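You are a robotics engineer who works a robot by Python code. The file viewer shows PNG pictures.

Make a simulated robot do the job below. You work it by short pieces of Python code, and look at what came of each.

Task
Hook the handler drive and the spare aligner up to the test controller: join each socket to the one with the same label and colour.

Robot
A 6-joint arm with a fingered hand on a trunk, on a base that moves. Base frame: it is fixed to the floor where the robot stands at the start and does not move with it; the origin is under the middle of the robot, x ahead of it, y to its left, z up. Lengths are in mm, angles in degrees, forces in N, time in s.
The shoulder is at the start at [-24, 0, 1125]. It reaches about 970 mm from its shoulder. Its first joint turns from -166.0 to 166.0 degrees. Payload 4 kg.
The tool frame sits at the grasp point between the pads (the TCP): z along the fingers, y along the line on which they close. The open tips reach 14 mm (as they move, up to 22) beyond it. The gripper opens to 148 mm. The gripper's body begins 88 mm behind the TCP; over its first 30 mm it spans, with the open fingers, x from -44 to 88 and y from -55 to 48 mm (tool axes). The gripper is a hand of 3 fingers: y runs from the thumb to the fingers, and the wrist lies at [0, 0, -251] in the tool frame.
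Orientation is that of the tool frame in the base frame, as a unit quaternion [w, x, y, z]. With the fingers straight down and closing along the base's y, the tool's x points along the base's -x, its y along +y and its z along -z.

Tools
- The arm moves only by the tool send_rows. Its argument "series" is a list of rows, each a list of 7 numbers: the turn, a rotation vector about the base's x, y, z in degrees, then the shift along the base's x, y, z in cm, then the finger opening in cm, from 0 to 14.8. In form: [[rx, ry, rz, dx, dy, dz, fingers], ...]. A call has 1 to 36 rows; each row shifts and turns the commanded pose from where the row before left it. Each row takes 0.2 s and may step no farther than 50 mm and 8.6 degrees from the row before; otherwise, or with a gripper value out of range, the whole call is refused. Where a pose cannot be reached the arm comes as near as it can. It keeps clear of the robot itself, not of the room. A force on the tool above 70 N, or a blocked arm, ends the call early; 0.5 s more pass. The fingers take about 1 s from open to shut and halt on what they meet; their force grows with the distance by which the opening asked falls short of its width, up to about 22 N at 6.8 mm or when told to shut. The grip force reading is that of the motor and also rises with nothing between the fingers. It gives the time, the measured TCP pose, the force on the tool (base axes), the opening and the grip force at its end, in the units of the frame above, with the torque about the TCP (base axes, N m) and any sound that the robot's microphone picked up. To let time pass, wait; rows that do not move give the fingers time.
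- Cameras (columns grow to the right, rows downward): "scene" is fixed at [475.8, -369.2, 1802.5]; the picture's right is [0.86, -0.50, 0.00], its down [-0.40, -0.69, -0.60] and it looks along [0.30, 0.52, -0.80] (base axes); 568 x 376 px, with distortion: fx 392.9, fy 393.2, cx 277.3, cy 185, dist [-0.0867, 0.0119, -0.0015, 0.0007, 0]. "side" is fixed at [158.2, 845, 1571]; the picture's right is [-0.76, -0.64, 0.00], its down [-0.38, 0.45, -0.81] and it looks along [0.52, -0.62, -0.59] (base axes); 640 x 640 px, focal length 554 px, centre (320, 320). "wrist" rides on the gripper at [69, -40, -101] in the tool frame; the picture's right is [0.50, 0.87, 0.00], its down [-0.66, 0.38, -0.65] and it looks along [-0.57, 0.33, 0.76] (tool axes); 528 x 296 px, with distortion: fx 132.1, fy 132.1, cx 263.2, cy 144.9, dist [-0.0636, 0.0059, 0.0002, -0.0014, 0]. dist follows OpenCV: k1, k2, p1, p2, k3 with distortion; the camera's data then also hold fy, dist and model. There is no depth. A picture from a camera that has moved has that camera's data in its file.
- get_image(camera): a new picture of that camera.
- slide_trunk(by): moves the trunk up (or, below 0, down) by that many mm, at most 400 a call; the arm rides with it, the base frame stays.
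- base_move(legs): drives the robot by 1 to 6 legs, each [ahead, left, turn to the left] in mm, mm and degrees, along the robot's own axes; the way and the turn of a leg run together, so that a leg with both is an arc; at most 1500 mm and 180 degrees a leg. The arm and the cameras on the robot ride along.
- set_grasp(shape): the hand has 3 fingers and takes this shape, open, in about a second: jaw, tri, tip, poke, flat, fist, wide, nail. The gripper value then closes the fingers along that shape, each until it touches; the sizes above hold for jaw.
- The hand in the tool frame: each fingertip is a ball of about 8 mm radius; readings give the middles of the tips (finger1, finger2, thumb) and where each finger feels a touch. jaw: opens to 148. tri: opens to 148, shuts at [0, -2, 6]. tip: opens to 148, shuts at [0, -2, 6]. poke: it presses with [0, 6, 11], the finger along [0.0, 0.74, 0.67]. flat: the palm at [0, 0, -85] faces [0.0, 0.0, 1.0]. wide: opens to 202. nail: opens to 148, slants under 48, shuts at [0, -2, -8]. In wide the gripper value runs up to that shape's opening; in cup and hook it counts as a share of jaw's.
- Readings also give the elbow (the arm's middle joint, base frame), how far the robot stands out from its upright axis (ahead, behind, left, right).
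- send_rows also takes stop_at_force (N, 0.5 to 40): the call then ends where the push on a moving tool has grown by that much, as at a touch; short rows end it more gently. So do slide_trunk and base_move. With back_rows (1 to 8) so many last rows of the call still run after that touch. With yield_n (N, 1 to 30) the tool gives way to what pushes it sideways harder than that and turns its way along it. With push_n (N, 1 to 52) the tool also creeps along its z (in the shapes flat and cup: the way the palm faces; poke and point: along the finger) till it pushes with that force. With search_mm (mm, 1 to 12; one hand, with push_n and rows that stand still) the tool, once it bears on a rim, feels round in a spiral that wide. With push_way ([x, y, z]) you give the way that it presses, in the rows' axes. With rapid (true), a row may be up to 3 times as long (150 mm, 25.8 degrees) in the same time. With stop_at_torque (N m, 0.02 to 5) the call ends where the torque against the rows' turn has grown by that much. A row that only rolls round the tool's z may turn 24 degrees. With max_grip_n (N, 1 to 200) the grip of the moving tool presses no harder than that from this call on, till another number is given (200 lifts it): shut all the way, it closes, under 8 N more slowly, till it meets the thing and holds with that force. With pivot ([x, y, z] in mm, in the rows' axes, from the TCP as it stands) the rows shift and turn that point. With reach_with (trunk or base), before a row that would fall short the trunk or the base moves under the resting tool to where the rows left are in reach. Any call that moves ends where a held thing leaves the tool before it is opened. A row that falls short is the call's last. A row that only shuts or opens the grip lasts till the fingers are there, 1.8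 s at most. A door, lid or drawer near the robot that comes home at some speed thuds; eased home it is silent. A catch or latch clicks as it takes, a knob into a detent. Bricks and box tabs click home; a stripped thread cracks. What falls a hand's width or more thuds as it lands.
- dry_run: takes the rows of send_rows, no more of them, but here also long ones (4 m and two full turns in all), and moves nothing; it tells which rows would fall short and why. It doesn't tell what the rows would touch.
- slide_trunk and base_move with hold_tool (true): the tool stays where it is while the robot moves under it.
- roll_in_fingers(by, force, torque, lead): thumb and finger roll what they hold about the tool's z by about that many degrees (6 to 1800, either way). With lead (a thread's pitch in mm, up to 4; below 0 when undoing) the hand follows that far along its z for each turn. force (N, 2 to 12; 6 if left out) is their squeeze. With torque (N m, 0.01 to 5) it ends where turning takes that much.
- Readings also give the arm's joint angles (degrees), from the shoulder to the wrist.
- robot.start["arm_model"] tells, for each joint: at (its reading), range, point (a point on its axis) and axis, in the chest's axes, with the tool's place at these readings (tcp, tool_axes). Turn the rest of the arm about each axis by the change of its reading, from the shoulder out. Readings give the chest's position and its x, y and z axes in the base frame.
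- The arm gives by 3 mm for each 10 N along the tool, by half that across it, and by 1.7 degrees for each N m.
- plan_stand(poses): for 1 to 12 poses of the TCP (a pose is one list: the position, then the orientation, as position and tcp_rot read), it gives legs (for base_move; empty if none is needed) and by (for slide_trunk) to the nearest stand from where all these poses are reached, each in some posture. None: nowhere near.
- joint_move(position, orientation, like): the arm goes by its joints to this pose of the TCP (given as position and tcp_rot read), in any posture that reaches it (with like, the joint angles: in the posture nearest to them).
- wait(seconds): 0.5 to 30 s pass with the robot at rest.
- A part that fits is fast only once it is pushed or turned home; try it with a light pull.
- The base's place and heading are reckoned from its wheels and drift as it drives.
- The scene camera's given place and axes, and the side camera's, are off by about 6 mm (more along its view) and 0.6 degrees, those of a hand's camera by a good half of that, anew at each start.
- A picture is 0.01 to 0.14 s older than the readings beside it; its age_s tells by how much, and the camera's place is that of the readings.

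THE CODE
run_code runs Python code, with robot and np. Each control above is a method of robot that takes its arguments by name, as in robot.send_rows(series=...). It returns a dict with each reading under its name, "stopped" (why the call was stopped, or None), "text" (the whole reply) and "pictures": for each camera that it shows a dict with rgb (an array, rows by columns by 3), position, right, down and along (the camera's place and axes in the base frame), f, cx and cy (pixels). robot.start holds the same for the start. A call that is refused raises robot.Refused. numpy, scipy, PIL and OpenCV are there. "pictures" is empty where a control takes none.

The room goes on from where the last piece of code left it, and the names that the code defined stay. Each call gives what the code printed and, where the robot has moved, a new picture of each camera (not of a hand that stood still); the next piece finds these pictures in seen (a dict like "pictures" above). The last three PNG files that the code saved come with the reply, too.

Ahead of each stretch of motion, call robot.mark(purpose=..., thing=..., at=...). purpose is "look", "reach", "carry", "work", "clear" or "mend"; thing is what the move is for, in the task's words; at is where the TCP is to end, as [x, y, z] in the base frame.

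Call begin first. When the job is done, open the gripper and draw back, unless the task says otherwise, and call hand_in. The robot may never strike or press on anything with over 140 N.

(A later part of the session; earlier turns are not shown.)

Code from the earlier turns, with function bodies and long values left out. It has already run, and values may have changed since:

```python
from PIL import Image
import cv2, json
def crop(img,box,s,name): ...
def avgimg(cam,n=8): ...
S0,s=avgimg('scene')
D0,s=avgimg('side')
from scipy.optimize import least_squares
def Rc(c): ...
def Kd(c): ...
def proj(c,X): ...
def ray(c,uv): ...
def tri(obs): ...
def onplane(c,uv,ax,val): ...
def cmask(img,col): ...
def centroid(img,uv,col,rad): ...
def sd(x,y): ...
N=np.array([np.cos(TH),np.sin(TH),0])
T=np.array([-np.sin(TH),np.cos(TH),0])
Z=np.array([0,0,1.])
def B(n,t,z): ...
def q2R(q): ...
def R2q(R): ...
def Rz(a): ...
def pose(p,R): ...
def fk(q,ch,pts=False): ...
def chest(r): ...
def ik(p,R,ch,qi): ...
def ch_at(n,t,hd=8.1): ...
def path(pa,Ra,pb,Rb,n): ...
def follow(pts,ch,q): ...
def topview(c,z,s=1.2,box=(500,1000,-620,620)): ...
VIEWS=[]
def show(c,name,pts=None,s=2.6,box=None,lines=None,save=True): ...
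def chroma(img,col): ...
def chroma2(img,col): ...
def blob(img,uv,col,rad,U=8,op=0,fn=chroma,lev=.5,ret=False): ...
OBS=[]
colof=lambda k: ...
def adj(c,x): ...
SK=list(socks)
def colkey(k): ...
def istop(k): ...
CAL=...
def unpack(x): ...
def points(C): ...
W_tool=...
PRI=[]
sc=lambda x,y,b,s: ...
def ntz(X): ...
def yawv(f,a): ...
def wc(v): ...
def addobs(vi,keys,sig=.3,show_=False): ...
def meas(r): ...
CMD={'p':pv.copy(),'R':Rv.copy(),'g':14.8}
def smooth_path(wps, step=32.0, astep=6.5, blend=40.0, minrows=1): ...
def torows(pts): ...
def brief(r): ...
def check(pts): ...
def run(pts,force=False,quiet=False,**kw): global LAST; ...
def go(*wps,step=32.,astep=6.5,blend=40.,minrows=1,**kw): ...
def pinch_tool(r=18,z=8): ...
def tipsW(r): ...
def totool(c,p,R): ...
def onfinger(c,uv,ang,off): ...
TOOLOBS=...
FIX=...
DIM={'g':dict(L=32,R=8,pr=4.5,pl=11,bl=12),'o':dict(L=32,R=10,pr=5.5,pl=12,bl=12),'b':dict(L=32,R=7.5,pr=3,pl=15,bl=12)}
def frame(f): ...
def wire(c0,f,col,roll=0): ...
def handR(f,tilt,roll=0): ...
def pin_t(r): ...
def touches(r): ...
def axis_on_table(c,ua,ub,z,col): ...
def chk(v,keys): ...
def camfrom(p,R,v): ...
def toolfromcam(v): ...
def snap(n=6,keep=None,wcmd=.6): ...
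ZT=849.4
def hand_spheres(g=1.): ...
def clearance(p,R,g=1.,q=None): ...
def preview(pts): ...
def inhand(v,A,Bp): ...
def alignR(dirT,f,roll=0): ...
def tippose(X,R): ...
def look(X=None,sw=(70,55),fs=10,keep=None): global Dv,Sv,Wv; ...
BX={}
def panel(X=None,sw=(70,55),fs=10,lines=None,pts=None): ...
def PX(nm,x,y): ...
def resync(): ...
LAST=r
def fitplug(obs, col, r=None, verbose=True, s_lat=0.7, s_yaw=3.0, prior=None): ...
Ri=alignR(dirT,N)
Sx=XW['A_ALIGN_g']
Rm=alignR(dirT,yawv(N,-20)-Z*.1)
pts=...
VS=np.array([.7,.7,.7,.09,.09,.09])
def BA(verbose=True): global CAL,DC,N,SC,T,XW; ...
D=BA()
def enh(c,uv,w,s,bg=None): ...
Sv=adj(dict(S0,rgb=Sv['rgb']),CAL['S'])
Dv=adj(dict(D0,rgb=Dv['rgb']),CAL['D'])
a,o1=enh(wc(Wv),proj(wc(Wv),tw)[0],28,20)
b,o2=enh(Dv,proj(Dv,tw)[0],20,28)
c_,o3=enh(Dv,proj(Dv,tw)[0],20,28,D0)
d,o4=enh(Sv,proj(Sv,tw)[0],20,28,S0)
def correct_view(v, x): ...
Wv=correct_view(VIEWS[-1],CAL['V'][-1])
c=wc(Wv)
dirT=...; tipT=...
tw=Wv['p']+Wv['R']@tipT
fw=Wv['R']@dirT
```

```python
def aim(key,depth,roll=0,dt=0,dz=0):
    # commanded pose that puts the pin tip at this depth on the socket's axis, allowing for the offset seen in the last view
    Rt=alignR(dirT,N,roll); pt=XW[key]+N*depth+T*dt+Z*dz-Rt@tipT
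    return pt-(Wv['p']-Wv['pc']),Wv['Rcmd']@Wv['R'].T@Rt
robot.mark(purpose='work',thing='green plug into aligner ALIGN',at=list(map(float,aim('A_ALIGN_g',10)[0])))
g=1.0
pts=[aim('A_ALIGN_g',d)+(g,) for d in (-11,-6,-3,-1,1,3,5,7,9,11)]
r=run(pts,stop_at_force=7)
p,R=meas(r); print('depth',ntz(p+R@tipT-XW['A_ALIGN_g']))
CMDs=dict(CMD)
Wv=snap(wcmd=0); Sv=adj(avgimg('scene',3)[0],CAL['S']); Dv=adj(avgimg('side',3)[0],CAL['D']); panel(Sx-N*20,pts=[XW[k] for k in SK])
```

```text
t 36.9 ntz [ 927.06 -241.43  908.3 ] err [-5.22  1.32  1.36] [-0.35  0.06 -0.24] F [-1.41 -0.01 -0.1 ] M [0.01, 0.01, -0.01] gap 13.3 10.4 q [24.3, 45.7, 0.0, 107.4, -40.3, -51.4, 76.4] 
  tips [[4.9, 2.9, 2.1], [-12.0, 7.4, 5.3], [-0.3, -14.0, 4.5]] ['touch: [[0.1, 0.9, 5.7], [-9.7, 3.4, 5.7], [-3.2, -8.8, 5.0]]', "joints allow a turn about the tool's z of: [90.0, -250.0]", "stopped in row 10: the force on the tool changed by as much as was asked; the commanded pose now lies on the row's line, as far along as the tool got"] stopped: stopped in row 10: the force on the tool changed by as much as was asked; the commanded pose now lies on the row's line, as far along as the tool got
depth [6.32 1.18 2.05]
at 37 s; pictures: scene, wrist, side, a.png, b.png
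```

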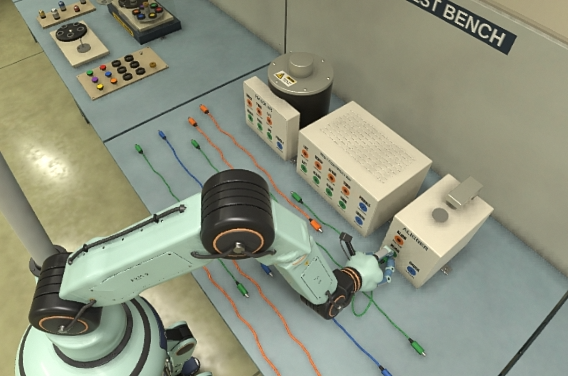

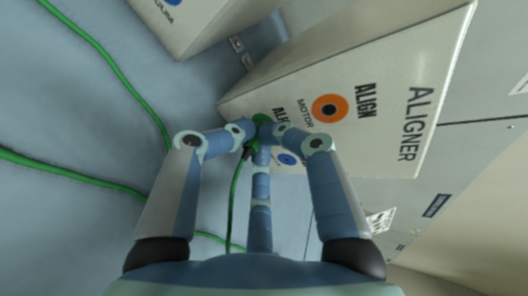

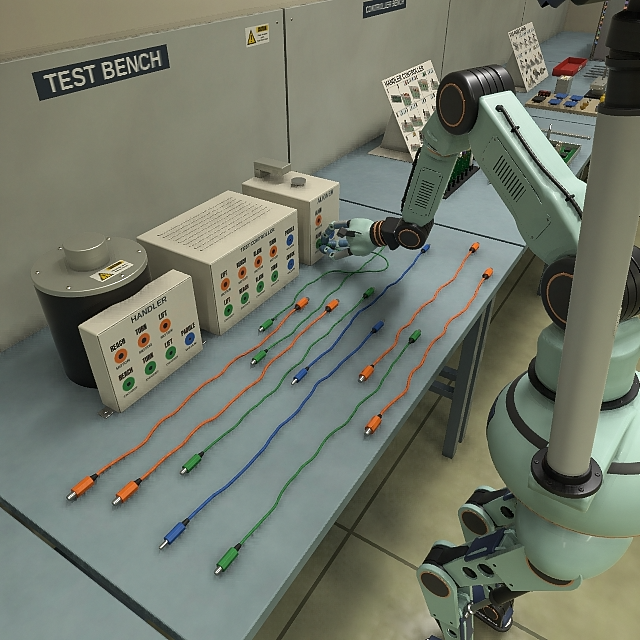

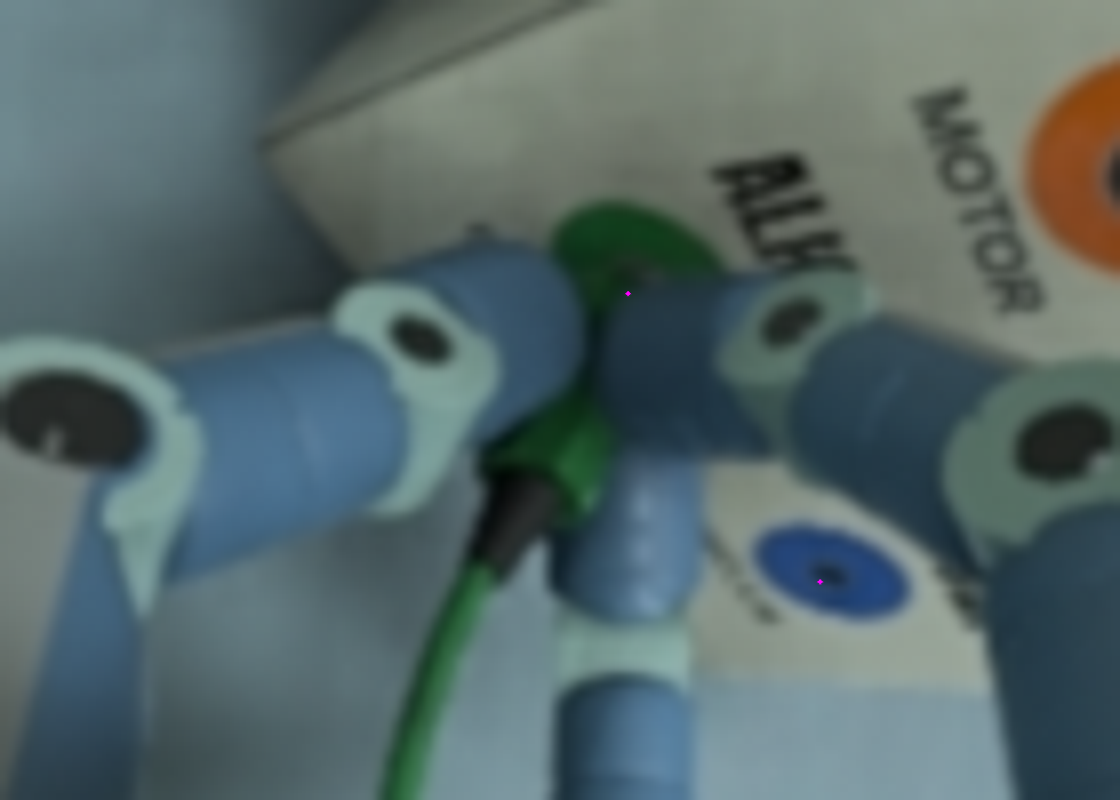

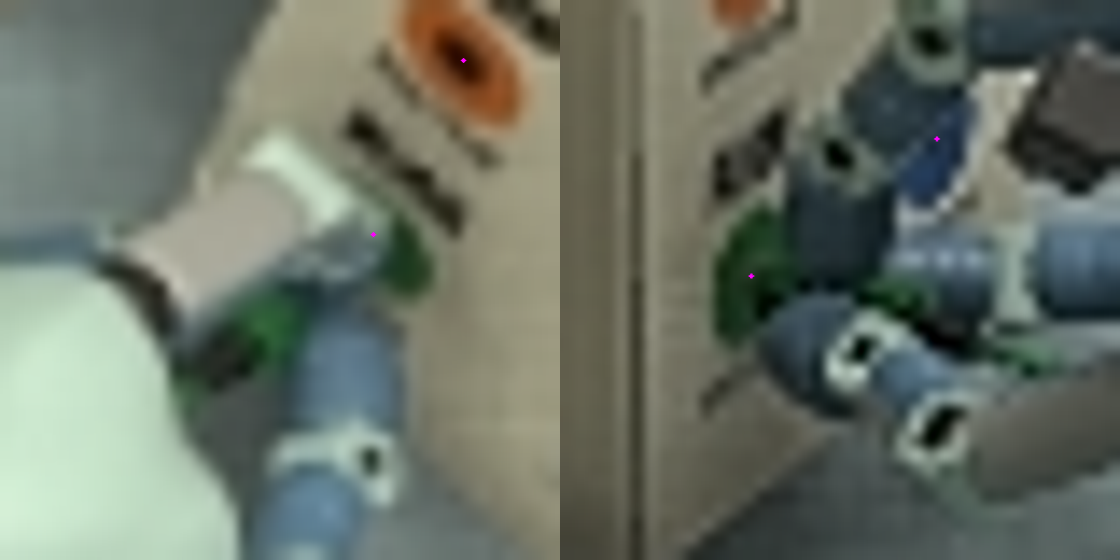

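```python
CMD['p']=CMD['p']+N*((p-CMD['p'])@N)
p0=CMD['p'].copy()
r=run([(p0+N*d,CMD['R'],1.0) for d in (2,4,6,8,10)],stop_at_force=20)
p,R=meas(r); print('depth',ntz(p+R@tipT-XW['A_ALIGN_g']))
Wv=snap(wcmd=0); Sv=adj(avgimg('scene',3)[0],CAL['S']); Dv=adj(avgimg('side',3)[0],CAL['D']); panel(Sx-N*20,pts=[XW[k] for k in SK])
```

```text
t 38.4 ntz [ 932.   -242.99  908.2 ] err [-5.06 -0.24  1.26] [-0.38  0.16 -0.25] F [-11.29   0.8    1.2 ] M [0.0, 0.03, 0.0] gap 13.6 10.9 q [23.9, 46.0, 0.0, 106.0, -40.4, -50.3, 77.2] 
  tips [[4.9, 2.9, 2.1], [-13.1, 7.4, 5.2], [-0.4, -12.8, 5.9]] ['touch: [[1.0, 0.1, 5.8], [-9.6, 1.8, 5.3], [-2.9, -8.5, 6.2]]', "joints allow a turn about the tool's z of: [90.0, -250.0]", 'heard: snap'] stopped: None
depth [11.24 -0.39  1.9 ]
at 38 s; pictures: scene, wrist, side, a.png, b.png
```

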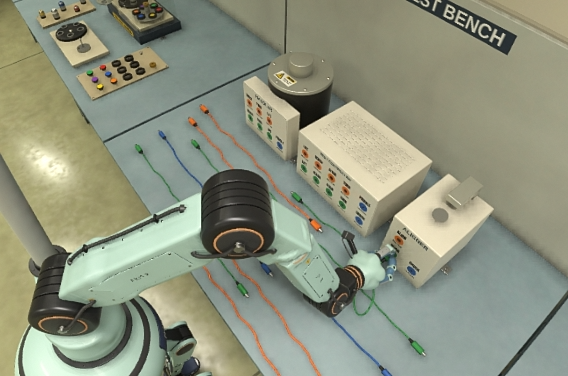

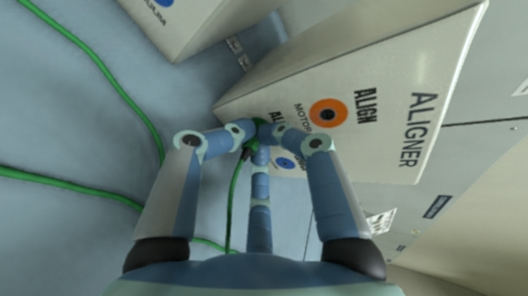

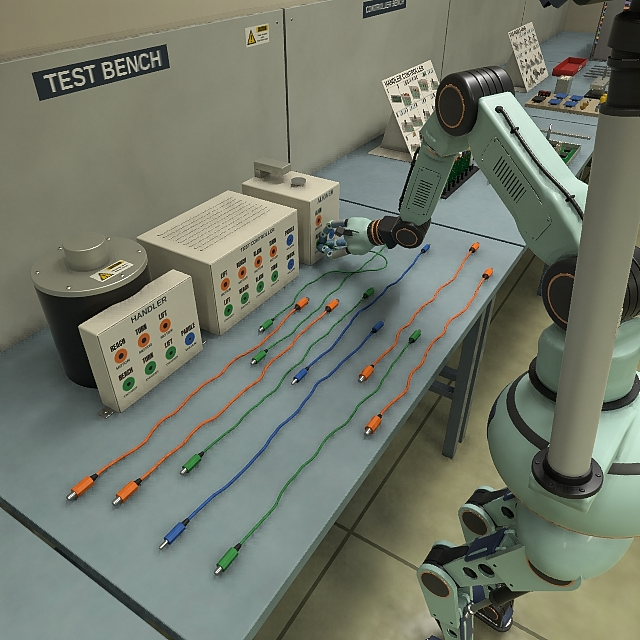

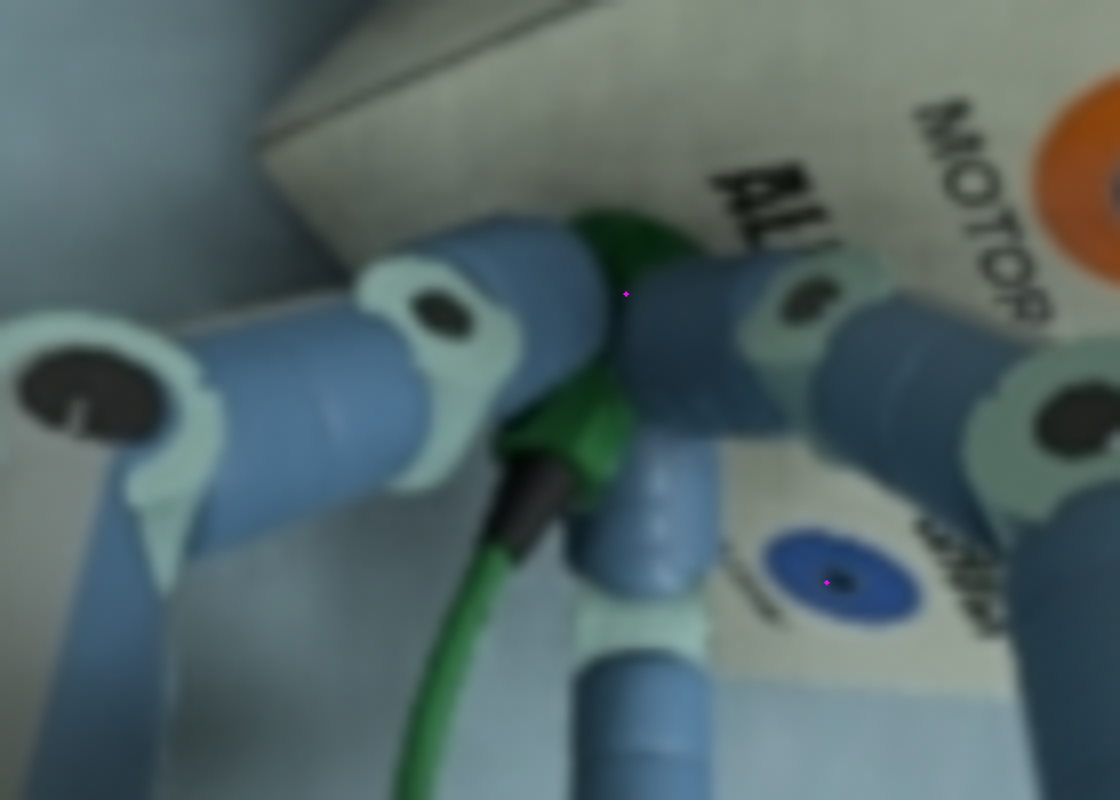

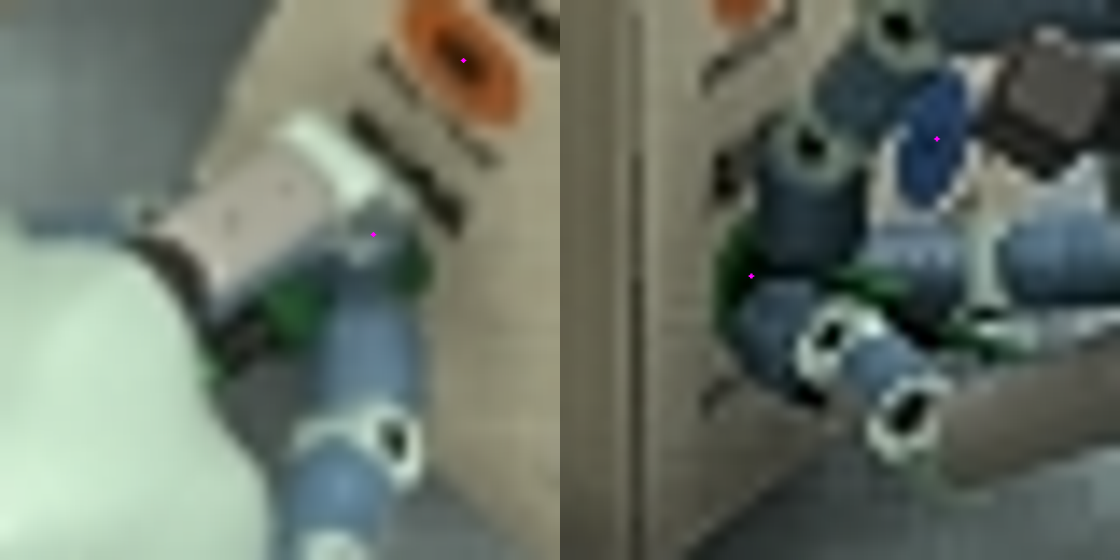

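```python
p0=CMD['p'].copy()
r=run([(p0-N*d,CMD['R'],1.0) for d in (4,7.5,7.5,7.5)])
p,R=meas(r); print('depth',ntz(p+R@tipT-XW['A_ALIGN_g']))
```

```text
t 39.6 ntz [ 930.4  -241.37  908.2 ] err [0.84 1.38 1.26] [-0.42 -0.12 -0.26] F [ 2.96 -0.49  0.6 ] M [0.05, -0.01, 0.0] gap 12.3 7.8 q [24.0, 45.9, 0.0, 106.7, -40.1, -51.1, 76.6] 
  tips [[5.5, 3.9, 3.1], [-12.3, 7.7, 6.2], [-0.4, -12.8, 5.9]] ['mean force: [2.47, -0.45, 0.34]', 'touch: [[1.5, -0.5, 5.3], [-9.8, 2.8, 6.0], [-2.8, -8.9, 6.6]]', "joints allow a turn about the tool's z of: [90.0, -250.0]"] stopped: None
depth [9.69 1.22 2.05]
at 40 s; pictures: scene, wrist, side
```

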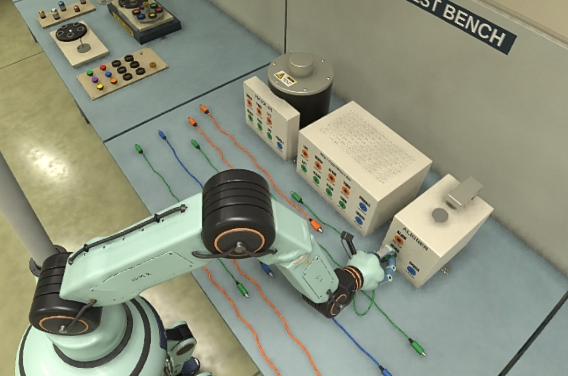

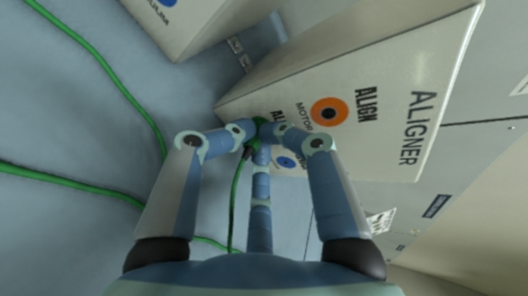

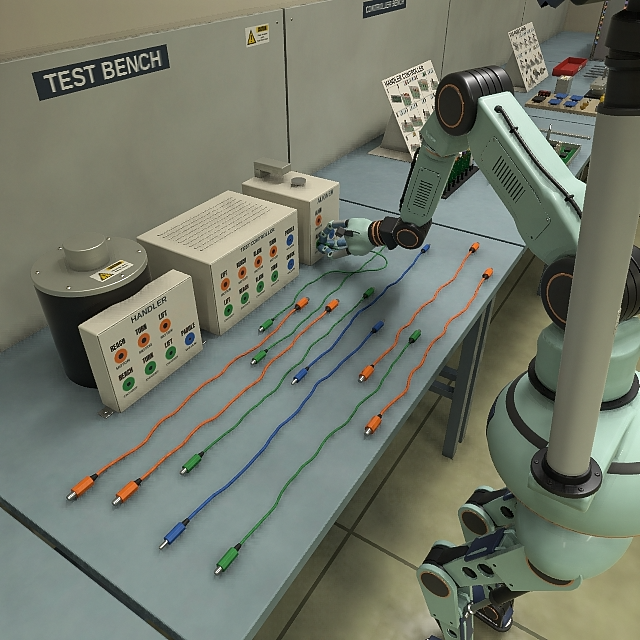

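```python
p0=CMD['p'].copy(); R0=CMD['R'].copy()
robot.mark(purpose='clear',thing='green plug in aligner',at=list(map(float,p0-N*70+Z*70+T*40)))
pts=[(p0,R0,2.3),(p0-N*2+Z*1,R0,2.3),(p0-N*8+Z*9,R0,2.3),(p0-N*22+Z*26,R0,2.3),(p0-N*42+Z*48+T*10,R0,2.3),(p0-N*60+Z*64+T*28,R0,2.3),(p0-N*70+Z*70+T*40,R0,2.3)]
r=run(pts)
def overview(z=853,box=(500,1000,-620,620),s=1.15):
    global Sv,Dv
    Sv=adj(avgimg('scene',3)[0],CAL['S']); Dv=adj(avgimg('side',3)[0],CAL['D'])
    Image.fromarray(np.vstack([topview(Sv,z,s,box),topview(Dv,z,s,box)])).save('c.png')
overview(box=(720,980,-500,300),s=1.8); Wv=snap(keep='c1'); show(wc(Wv),'a.png',[XW[k] for k in SK]);
```

```text
t 42.1 ntz [ 859.24 -202.95  977.6 ] err [-0.32 -0.2   0.66] [-0.36 -0.13 -0.35] F [-0.07 -1.3   0.4 ] M [-0.02, 0.03, 0.01] gap 22.5 0.1 q [25.1, 30.7, 0.0, 125.4, -39.7, -53.9, 74.3] 
  tips [[16.5, 8.8, 5.4], [-16.8, 9.3, 5.3], [0.7, -18.1, 5.9]] ["joints allow a turn about the tool's z of: [90.0, -240.0]"] stopped: None
at 42 s; pictures: scene, wrist, side, c.png, a.png
```

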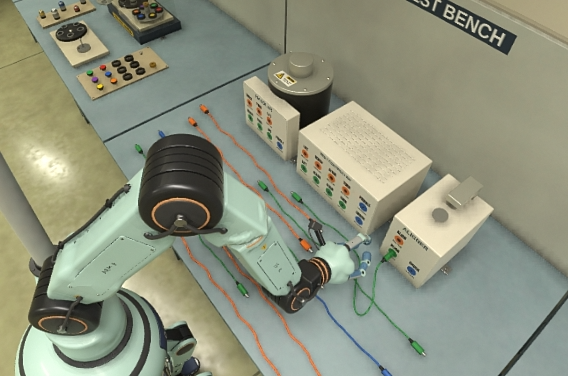

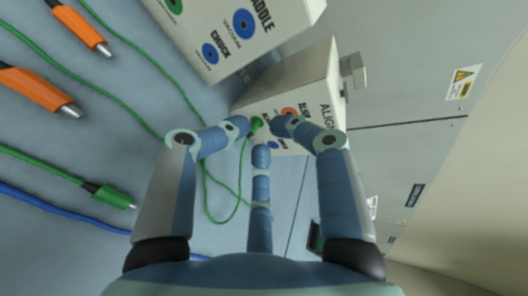

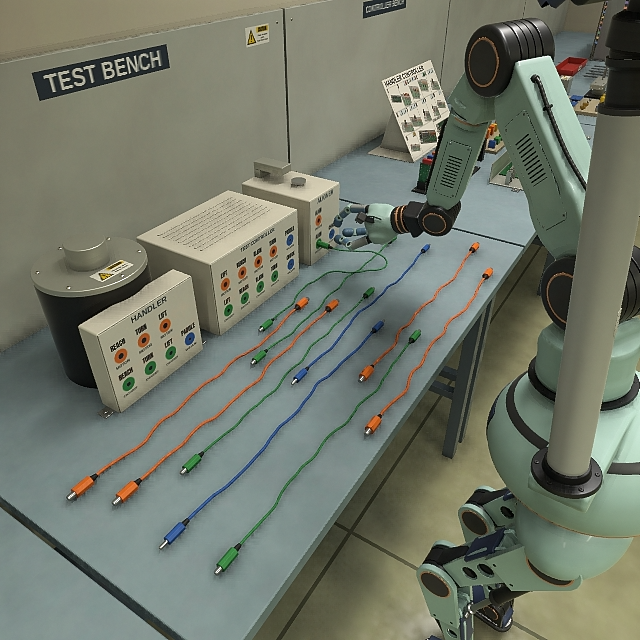

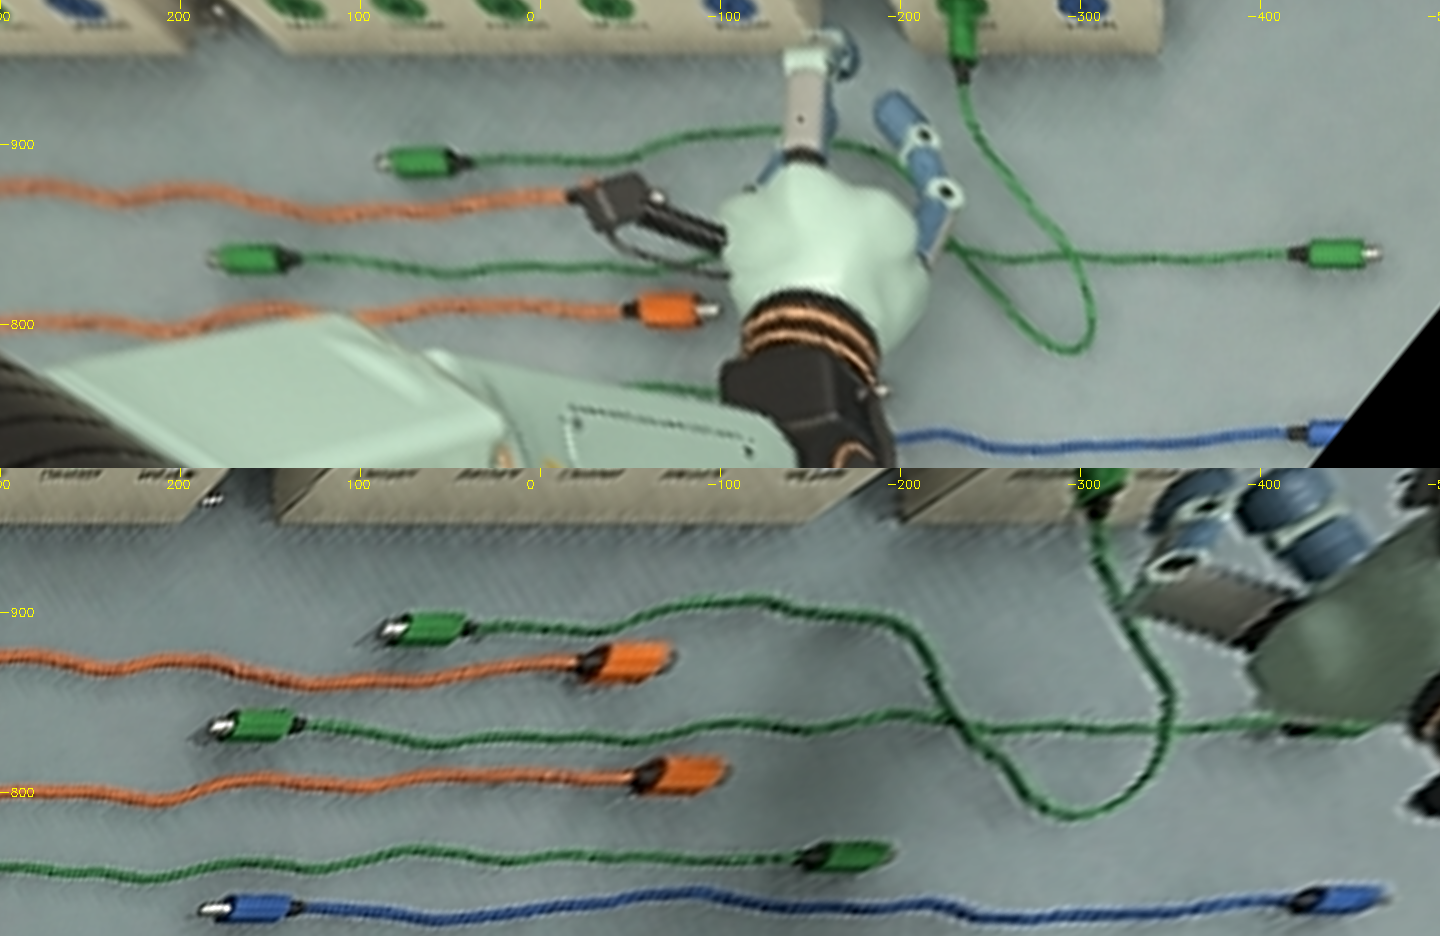

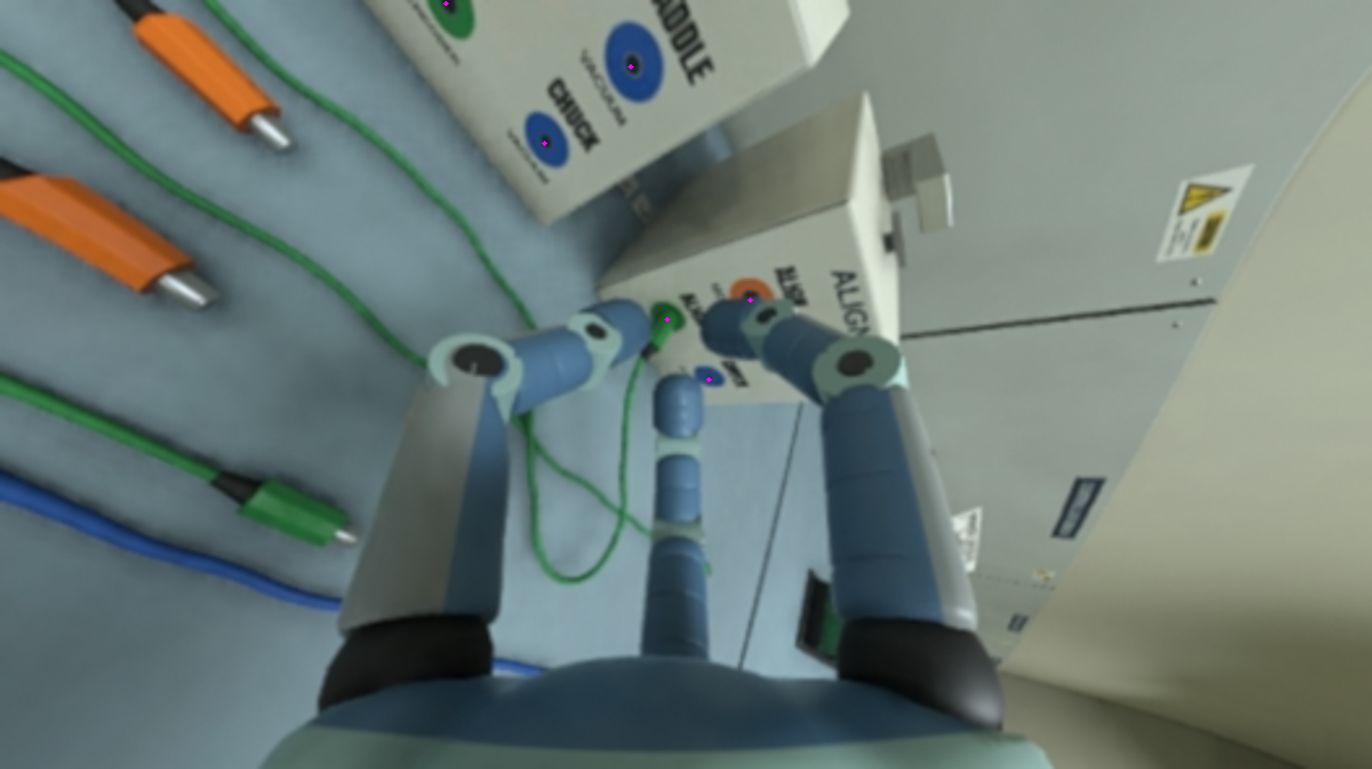

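```python
o=addobs(len(VIEWS)-1,['C_CHUCK_b','C_PADDLE_b','A_CHUCK_b'],sig=.15)
D=BA()
Wv=correct_view(VIEWS[-1],CAL['V'][-1]); c=wc(Wv)
def wire(c0,f,col,roll=22.5):
    d=DIM[col]; f,s,u=frame(np.array(f,float)); L=[]
    ring=lambda x,r,n,ph=0:np.array([c0+f*x+r*(np.cos(a+ph)*s+np.sin(a+ph)*u) for a in np.linspace(0,2*np.pi,n+1)])
    a=ring(-d['L']/2,d['R'],8,np.radians(roll)); b=ring(d['L']/2,d['R'],8,np.radians(roll)); L+=[a,b]+[np.array([a[i],b[i]]) for i in (0,3,4,7)]
    L+=[ring(d['L']/2+d['pl'],d['pr'],16),ring(-d['L']/2-d['bl'],2.8,8)]
    return L
DIM['g'].update(pr=3.5,bl=11); DIM['o'].update(L=32,R=9,pr=4.5,pl=12,bl=11); DIM['b'].update(L=30,R=6.5,pr=3,pl=14,bl=11)
AP={'g':6.5,'o':8.3,'b':6.}
def onT(k): X=XW[k].copy(); X[2]=ZT+AP[k[0]]; return X
show(c,'a.png',None,s=6,box=(0,0,160,230),lines=wire(onT('o1R'),-T,'o')+wire(onT('o2R'),-T,'o')+wire(onT('g3R'),-T,'g'))
Sv=adj(dict(S0,rgb=Sv['rgb']),CAL['S']); Dv=adj(dict(D0,rgb=Dv['rgb']),CAL['D'])
def locate(X,col,cams=None):
    out=[]
    for c_ in cams or (Sv,Dv):
        uv=proj(c_,X)[0]; dist=np.linalg.norm(X-c_['position']); b=blob(c_['rgb'],uv,col,c_['f']*19/dist,op=c_['f']*8/dist,fn=chroma2)
        out.append(onplane(c_,b,2,ZT+AP[col]+.8)); print(ntz(out[-1]),end=' ')
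    print(); X=np.mean(out,0); X[2]=ZT+AP[col]; return X
print(ntz(XW['g1L'])); X=locate(XW['g1L'],'g')
```

```text
C_CHUCK_b [ 0.87 -0.47]; C_PADDLE_b [ 1.09 -0.29]; A_CHUCK_b [-4.27  3.91]; 
W [ 2.04 -1.02  9.95 -0.03  0.19 -0.26] +- [0.59 0.56 0.94 0.15 0.15 0.15]
g [  7.5  952.33 952.42 952.1  896.17 961.29 850.46] +- [0.16 1.12 1.1  1.11 0.79 0.69 0.69]
t [-241.78 -306.48    1.66  111.9    56.89  -53.36 -118.28  281.05  228.8   385.12  333.09] +- 2.5241345619009805
{'S': 0.12, 'D': 0.15, 0: 0.1, 1: 0.26, 2: 0.23, 3: 0.26, 4: 0.28, 5: 1.94, 'fix': 0.86, 'tool': 0.88} V [-0.14 -0.41  0.78  0.12  0.08 -0.41]
[893.85  72.15 857.46]
[888.22  66.49 856.7 ] [887.85  64.73 856.7 ]
at 42 s; pictures: a.png
```

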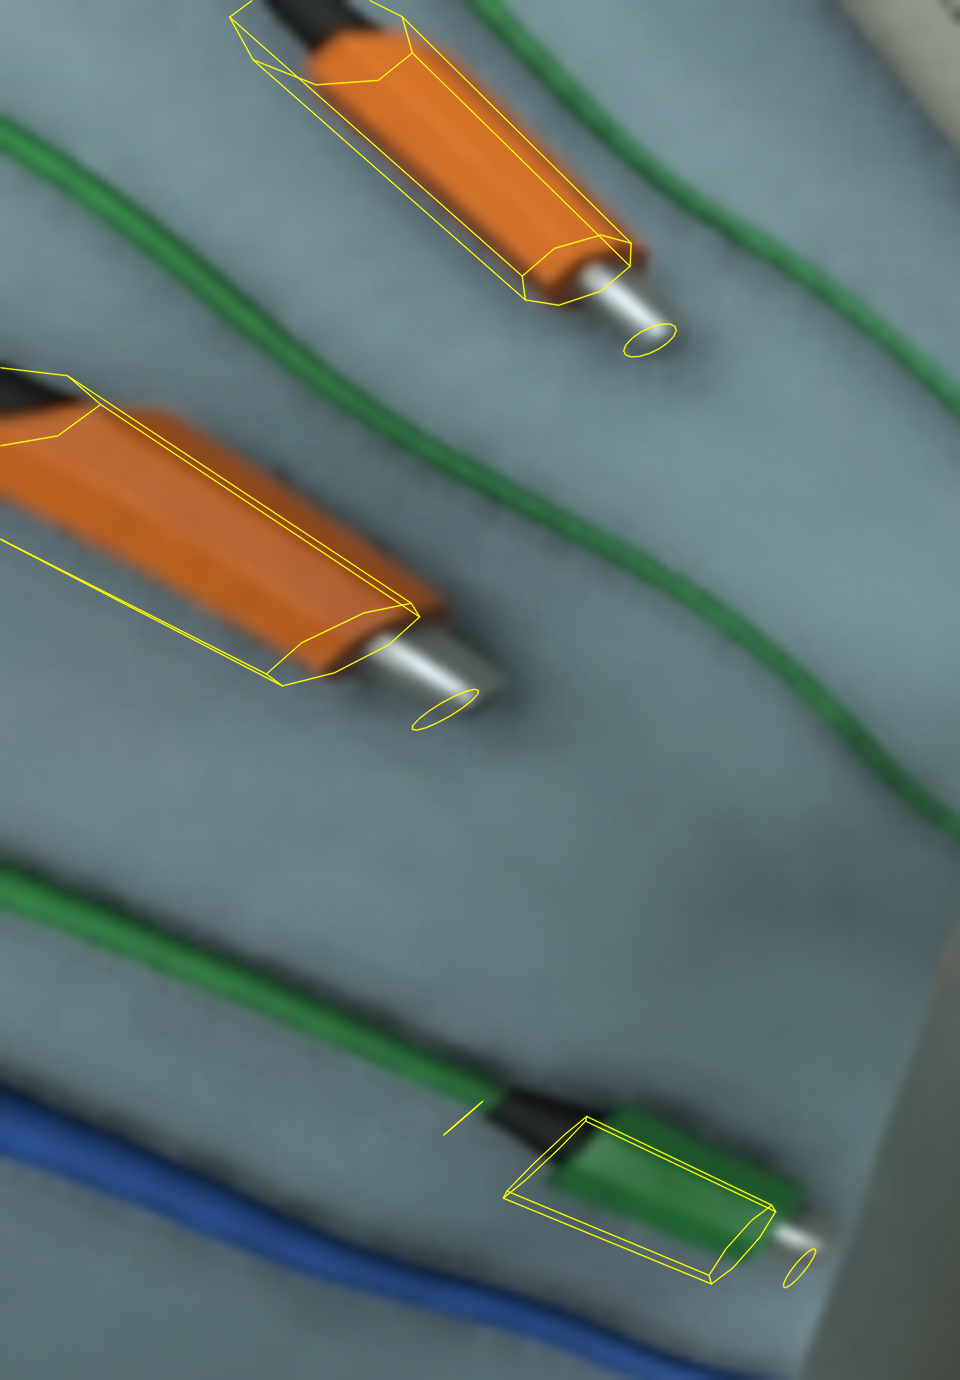

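```python
OBS[:]=[o for o in OBS if not(o[0]==5 and o[1]=='A_CHUCK_b')]
D=BA()
Wv=correct_view(VIEWS[-1],CAL['V'][-1]); c=wc(Wv)
DIM['o'].update(L=30,R=8.4,pr=4.5,pl=12); AP['o']=7.8
show(c,'a.png',None,s=4,box=(0,0,160,230),lines=wire(onT('o1R'),-T,'o')+wire(onT('o2R'),-T,'o')+wire(onT('g3R'),-T,'g'))
Sv=adj(dict(S0,rgb=Sv['rgb']),CAL['S']); Dv=adj(dict(D0,rgb=Dv['rgb']),CAL['D'])
X=locate(XW['g1L'],'g')
ims=[show(c_,'',None,s=14,box=tuple(np.r_[proj(c_,X)[0]-20,proj(c_,X)[0]+20].round()),lines=wire(X,T,'g'),save=False) for c_ in (Sv,Dv)]
Image.fromarray(np.hstack(ims)).save('b.png')
```

```text
W [ 2.49 -1.73  9.59 -0.3   0.   -0.03] +- [0.56 0.57 0.94 0.15 0.14 0.13]
g [  7.55 952.91 952.93 952.85 896.51 961.55 850.7 ] +- [0.16 1.09 1.07 1.09 0.79 0.7  0.73]
t [-242.78 -307.28    0.55  110.69   55.73  -54.42 -119.51  279.67  227.47  383.64  331.66] +- 2.4290314849577346
{'S': 0.09, 'D': 0.11, 0: 0.07, 1: 0.19, 2: 0.19, 3: 0.2, 4: 0.2, 5: 0.05, 'fix': 0.87, 'tool': 1.01} V [-0.52  0.28 -0.09 -0.02 -0.01 -0.04]
[889.    65.49 856.7 ] [888.78  63.26 856.7 ]
at 42 s; pictures: a.png, b.png
```

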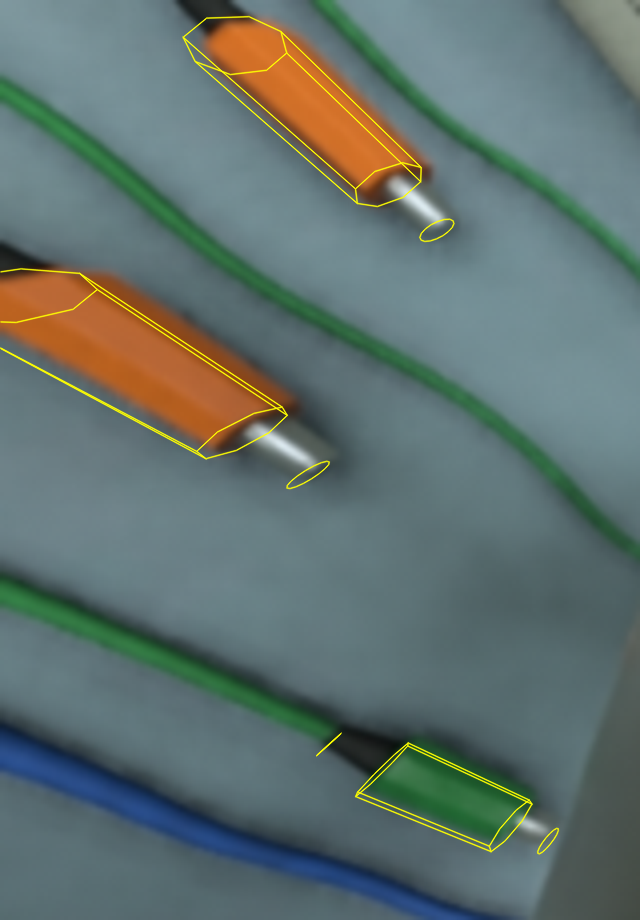

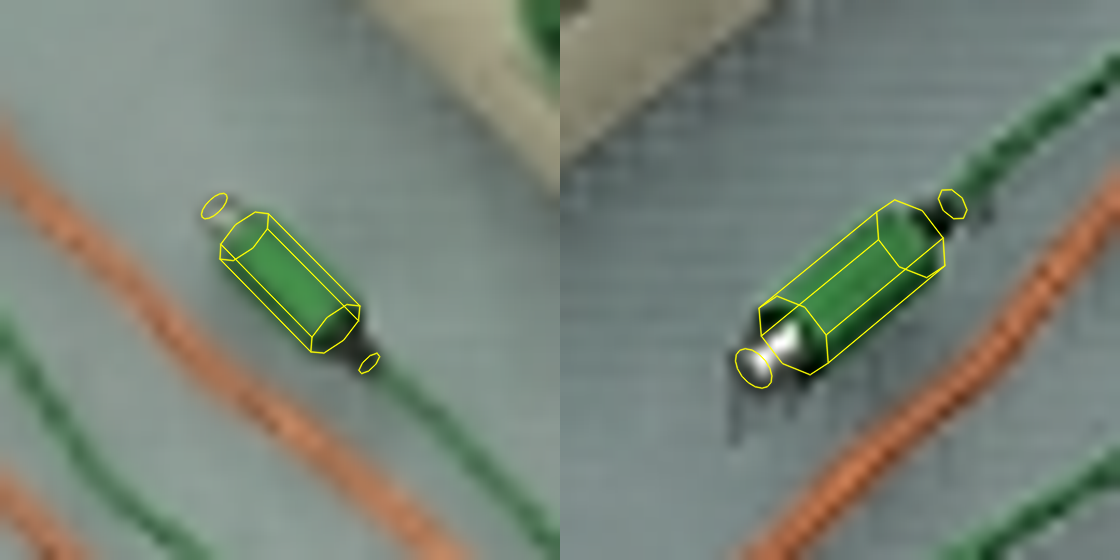

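```python
RC={'g':14.7,'o':16.3,'b':14.2}; GO={'g':2.3,'o':2.6,'b':2.3}; GC={'g':1.0,'o':1.3,'b':0.9}
TIPZ=859.3
def grasp_pose(cen,f,col,tilt=47,yawoff=0,back=6.5,roll=2,dz=0):
    R=handR(yawv(f,yawoff),tilt,roll); p=cen-f*back-R@pin_t(RC[col])
    p[2]=TIPZ+dz-(R@pin_t(8+GO[col]*5))[2]; return p,R
def preview(pts):
    ok,Q,dq=check(pts); cl=[clearance(p,R,g,q) for (p,R,g),q in zip(pts,Q)]
    print('rows',len(pts),'ok',ok,'dq',round(dq),'qmin',Q.min(0).round(0),'qmax',Q.max(0).round(0),'box',min(c[0] for c in cl),'end',cl[-1],'table',min(c[1] for c in cl))
    assert min(c[0] for c in cl)[0]>3, 'too near a box'
    return pts
def flook(X,lines=None,pts=None,keep=None,n=6):
    global Wv,Sv,Dv
    Wv=snap(n=n,keep=keep); Sv=adj(avgimg('scene',2)[0],CAL['S']); Dv=adj(avgimg('side',2)[0],CAL['D']); panel(X,lines=lines,pts=pts)
def panel(X=None,lines=None,pts=None,name='a.png'):
    if X is None: X=Wv['p']+Wv['R']@np.array([0,0,15.])
    ims=[]
    for nm,c,(w,h),s in (('W',wc(Wv),(90,80),9),('S',Sv,(30,30),12),('D',Dv,(30,30),12)):
        uv=proj(c,X)[0]; x0=int(uv[0]-w/2); y0=int(uv[1]-h/2); BX[nm]=((x0,y0),s)
        ims.append(show(c,'',pts,s=s,box=(x0,y0,x0+w,y0+h),lines=lines,save=False))
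    Image.fromarray(np.hstack([ims[0],np.vstack(ims[1:])])).save(name)
def PX(nm,x,y): return sc(x-(810 if nm!='W' else 0),y-(360 if nm=='D' else 0),*BX[nm])
cen=X.copy(); fp=T.copy(); col='g'
pg,Rg=grasp_pose(cen,fp,col,tilt=45,yawoff=-11,back=7)
print(clearance(pg,Rg,2.3))
robot.mark(purpose='reach',thing='green lead, left plug',at=list(map(float,pg)))
pts=preview(smooth_path([(B(865,10,960),handR(yawv(N,60),48),2.3),(pg+Z*20,Rg,2.3)],step=32,astep=7))
r=run(pts); flook(cen,lines=wire(cen,fp,col))
```

```text
((14.8, 'C', 11), (-0.5, 9))
rows 15 ok True dq 7 qmin [   5.   30.   85. -124.  -59.   75.] qmax [ 25.  48. 125. -42. -49. 111.] box (14.8, 'C', 11) end ((14.8, 'C', 11), (19.5, 9)) table (19.5, 9)
t 45.6 ntz [890.45  60.25 892.6 ] err [1.05 2.   2.17] [-0.05 -0.09  0.16] F [ 0.63 -0.59  0.  ] M [0.0, -0.01, -0.02] gap 22.5 0.1 q [5.0, 47.4, 0.0, 84.8, -124.0, -59.4, 111.1] 
  tips [[16.5, 8.8, 5.4], [-16.8, 9.3, 5.3], [0.7, -18.1, 5.9]] ["joints allow a turn about the tool's z of: [60.0, -280.0]"] stopped: None
at 46 s; pictures: scene, wrist, side, a.png
```

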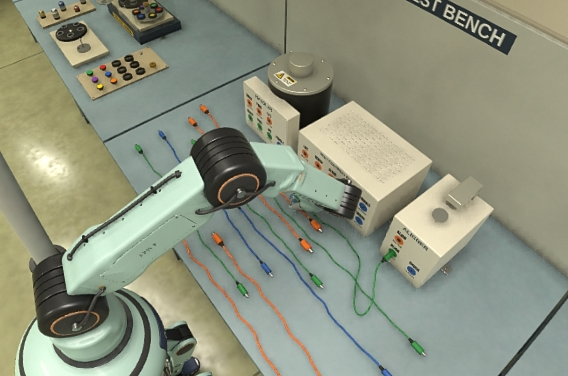

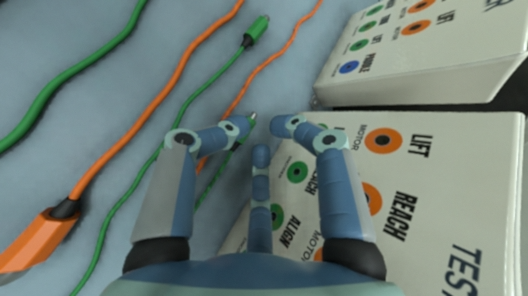

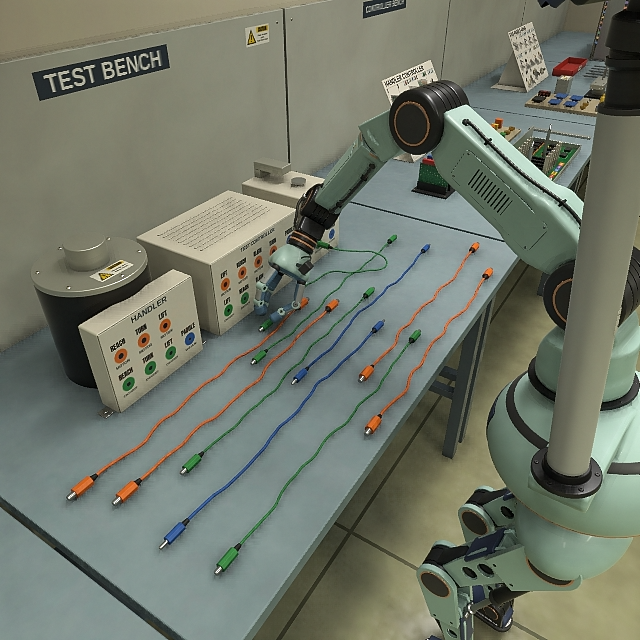

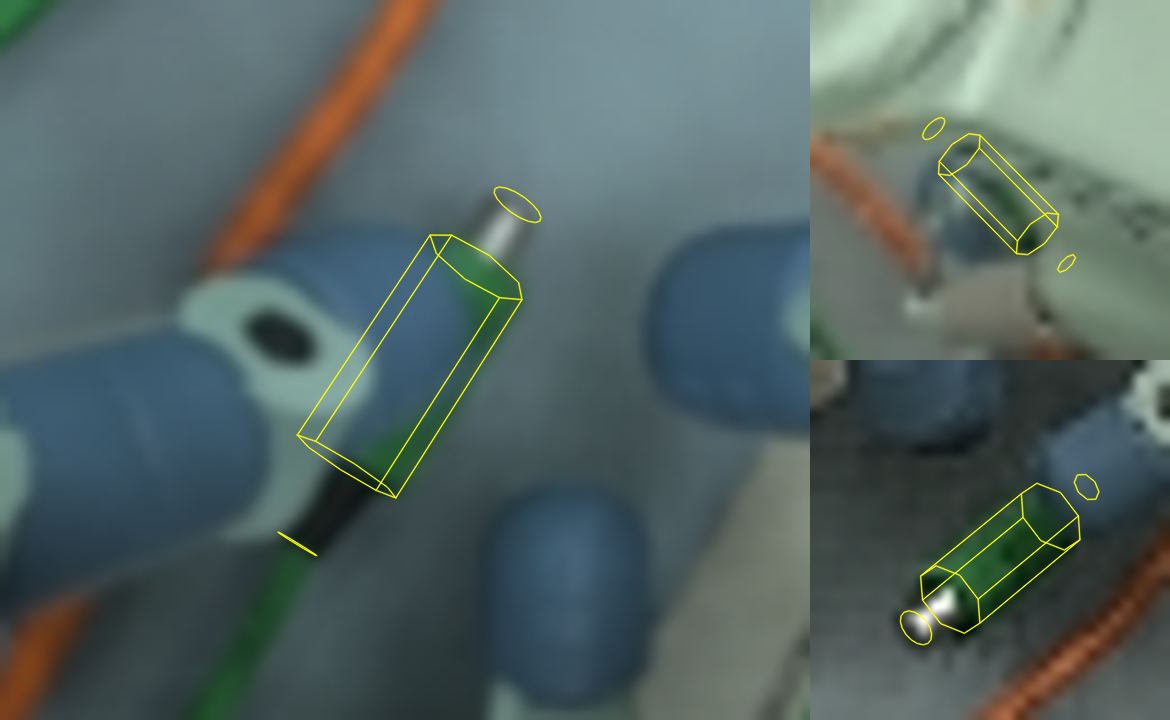

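```python
Wv['name']='h2'; VIEWS.append(Wv); o=addobs(len(VIEWS)-1,['C_LIFT_o','C_REACH_g','H_PADDLE_b','H_LIFT_o','H_LIFT_g','g2L'],sig=.2)
def grab(pg,Rg,col,press=2.6,gc=None):
    go_,gc=CMD['g'],gc or GC[col]
    h=CMD['p']-pg
    pts=[(pg+h*s,Rg,go_) for s in (.62,.28,.06)]+[(pg-Z*1.2,Rg,go_),(pg-Z*(press-.2),Rg,gc),(pg-Z*press,Rg,gc),(pg-Z*press,Rg,gc)]
    r=run(pts,max_grip_n=7); ft=np.array(r['fingertips']); print('tips',ntz(tipsW(r)).ravel(),'pinch dist',np.linalg.norm(ft[1]-ft[2]).round(1)); return r
r=grab(pg+N*.5,Rg,col); flook(cen,lines=wire(cen,fp,col))
```

```text
C_LIFT_o [ 0.44 -0.8 ]; C_REACH_g [ 0.16 -0.39]; H_PADDLE_b [ 0.02 -0.61]; H_LIFT_o [-0.09 -0.71]; H_LIFT_g [-0.04 -0.5 ]; g2L [1.4  0.43]; 
t 47.3 ntz [889.34  57.98 868.7 ] err [-0.55 -0.27  0.87] [-0.08 -0.06  0.07] F [-0.12 -0.89 -0.9 ] M [-0.01, 0.04, 0.0] gap 15.8 3.0 q [5.1, 49.9, 0.0, 84.4, -122.9, -58.3, 109.0] 
  tips [[8.9, 4.9, 3.3], [-11.3, 7.5, 5.0], [-0.3, -15.0, 5.1]] ['touch: [-, [-10.4, 2.7, 4.7], [-2.5, -8.6, 6.3]]', "joints allow a turn about the tool's z of: [60.0, -280.0]"] stopped: None
tips [891.11  67.34 873.54 900.86  55.   860.49 876.08  58.61 860.05] pinch dist 25.0
at 47 s; pictures: scene, wrist, side, a.png
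```

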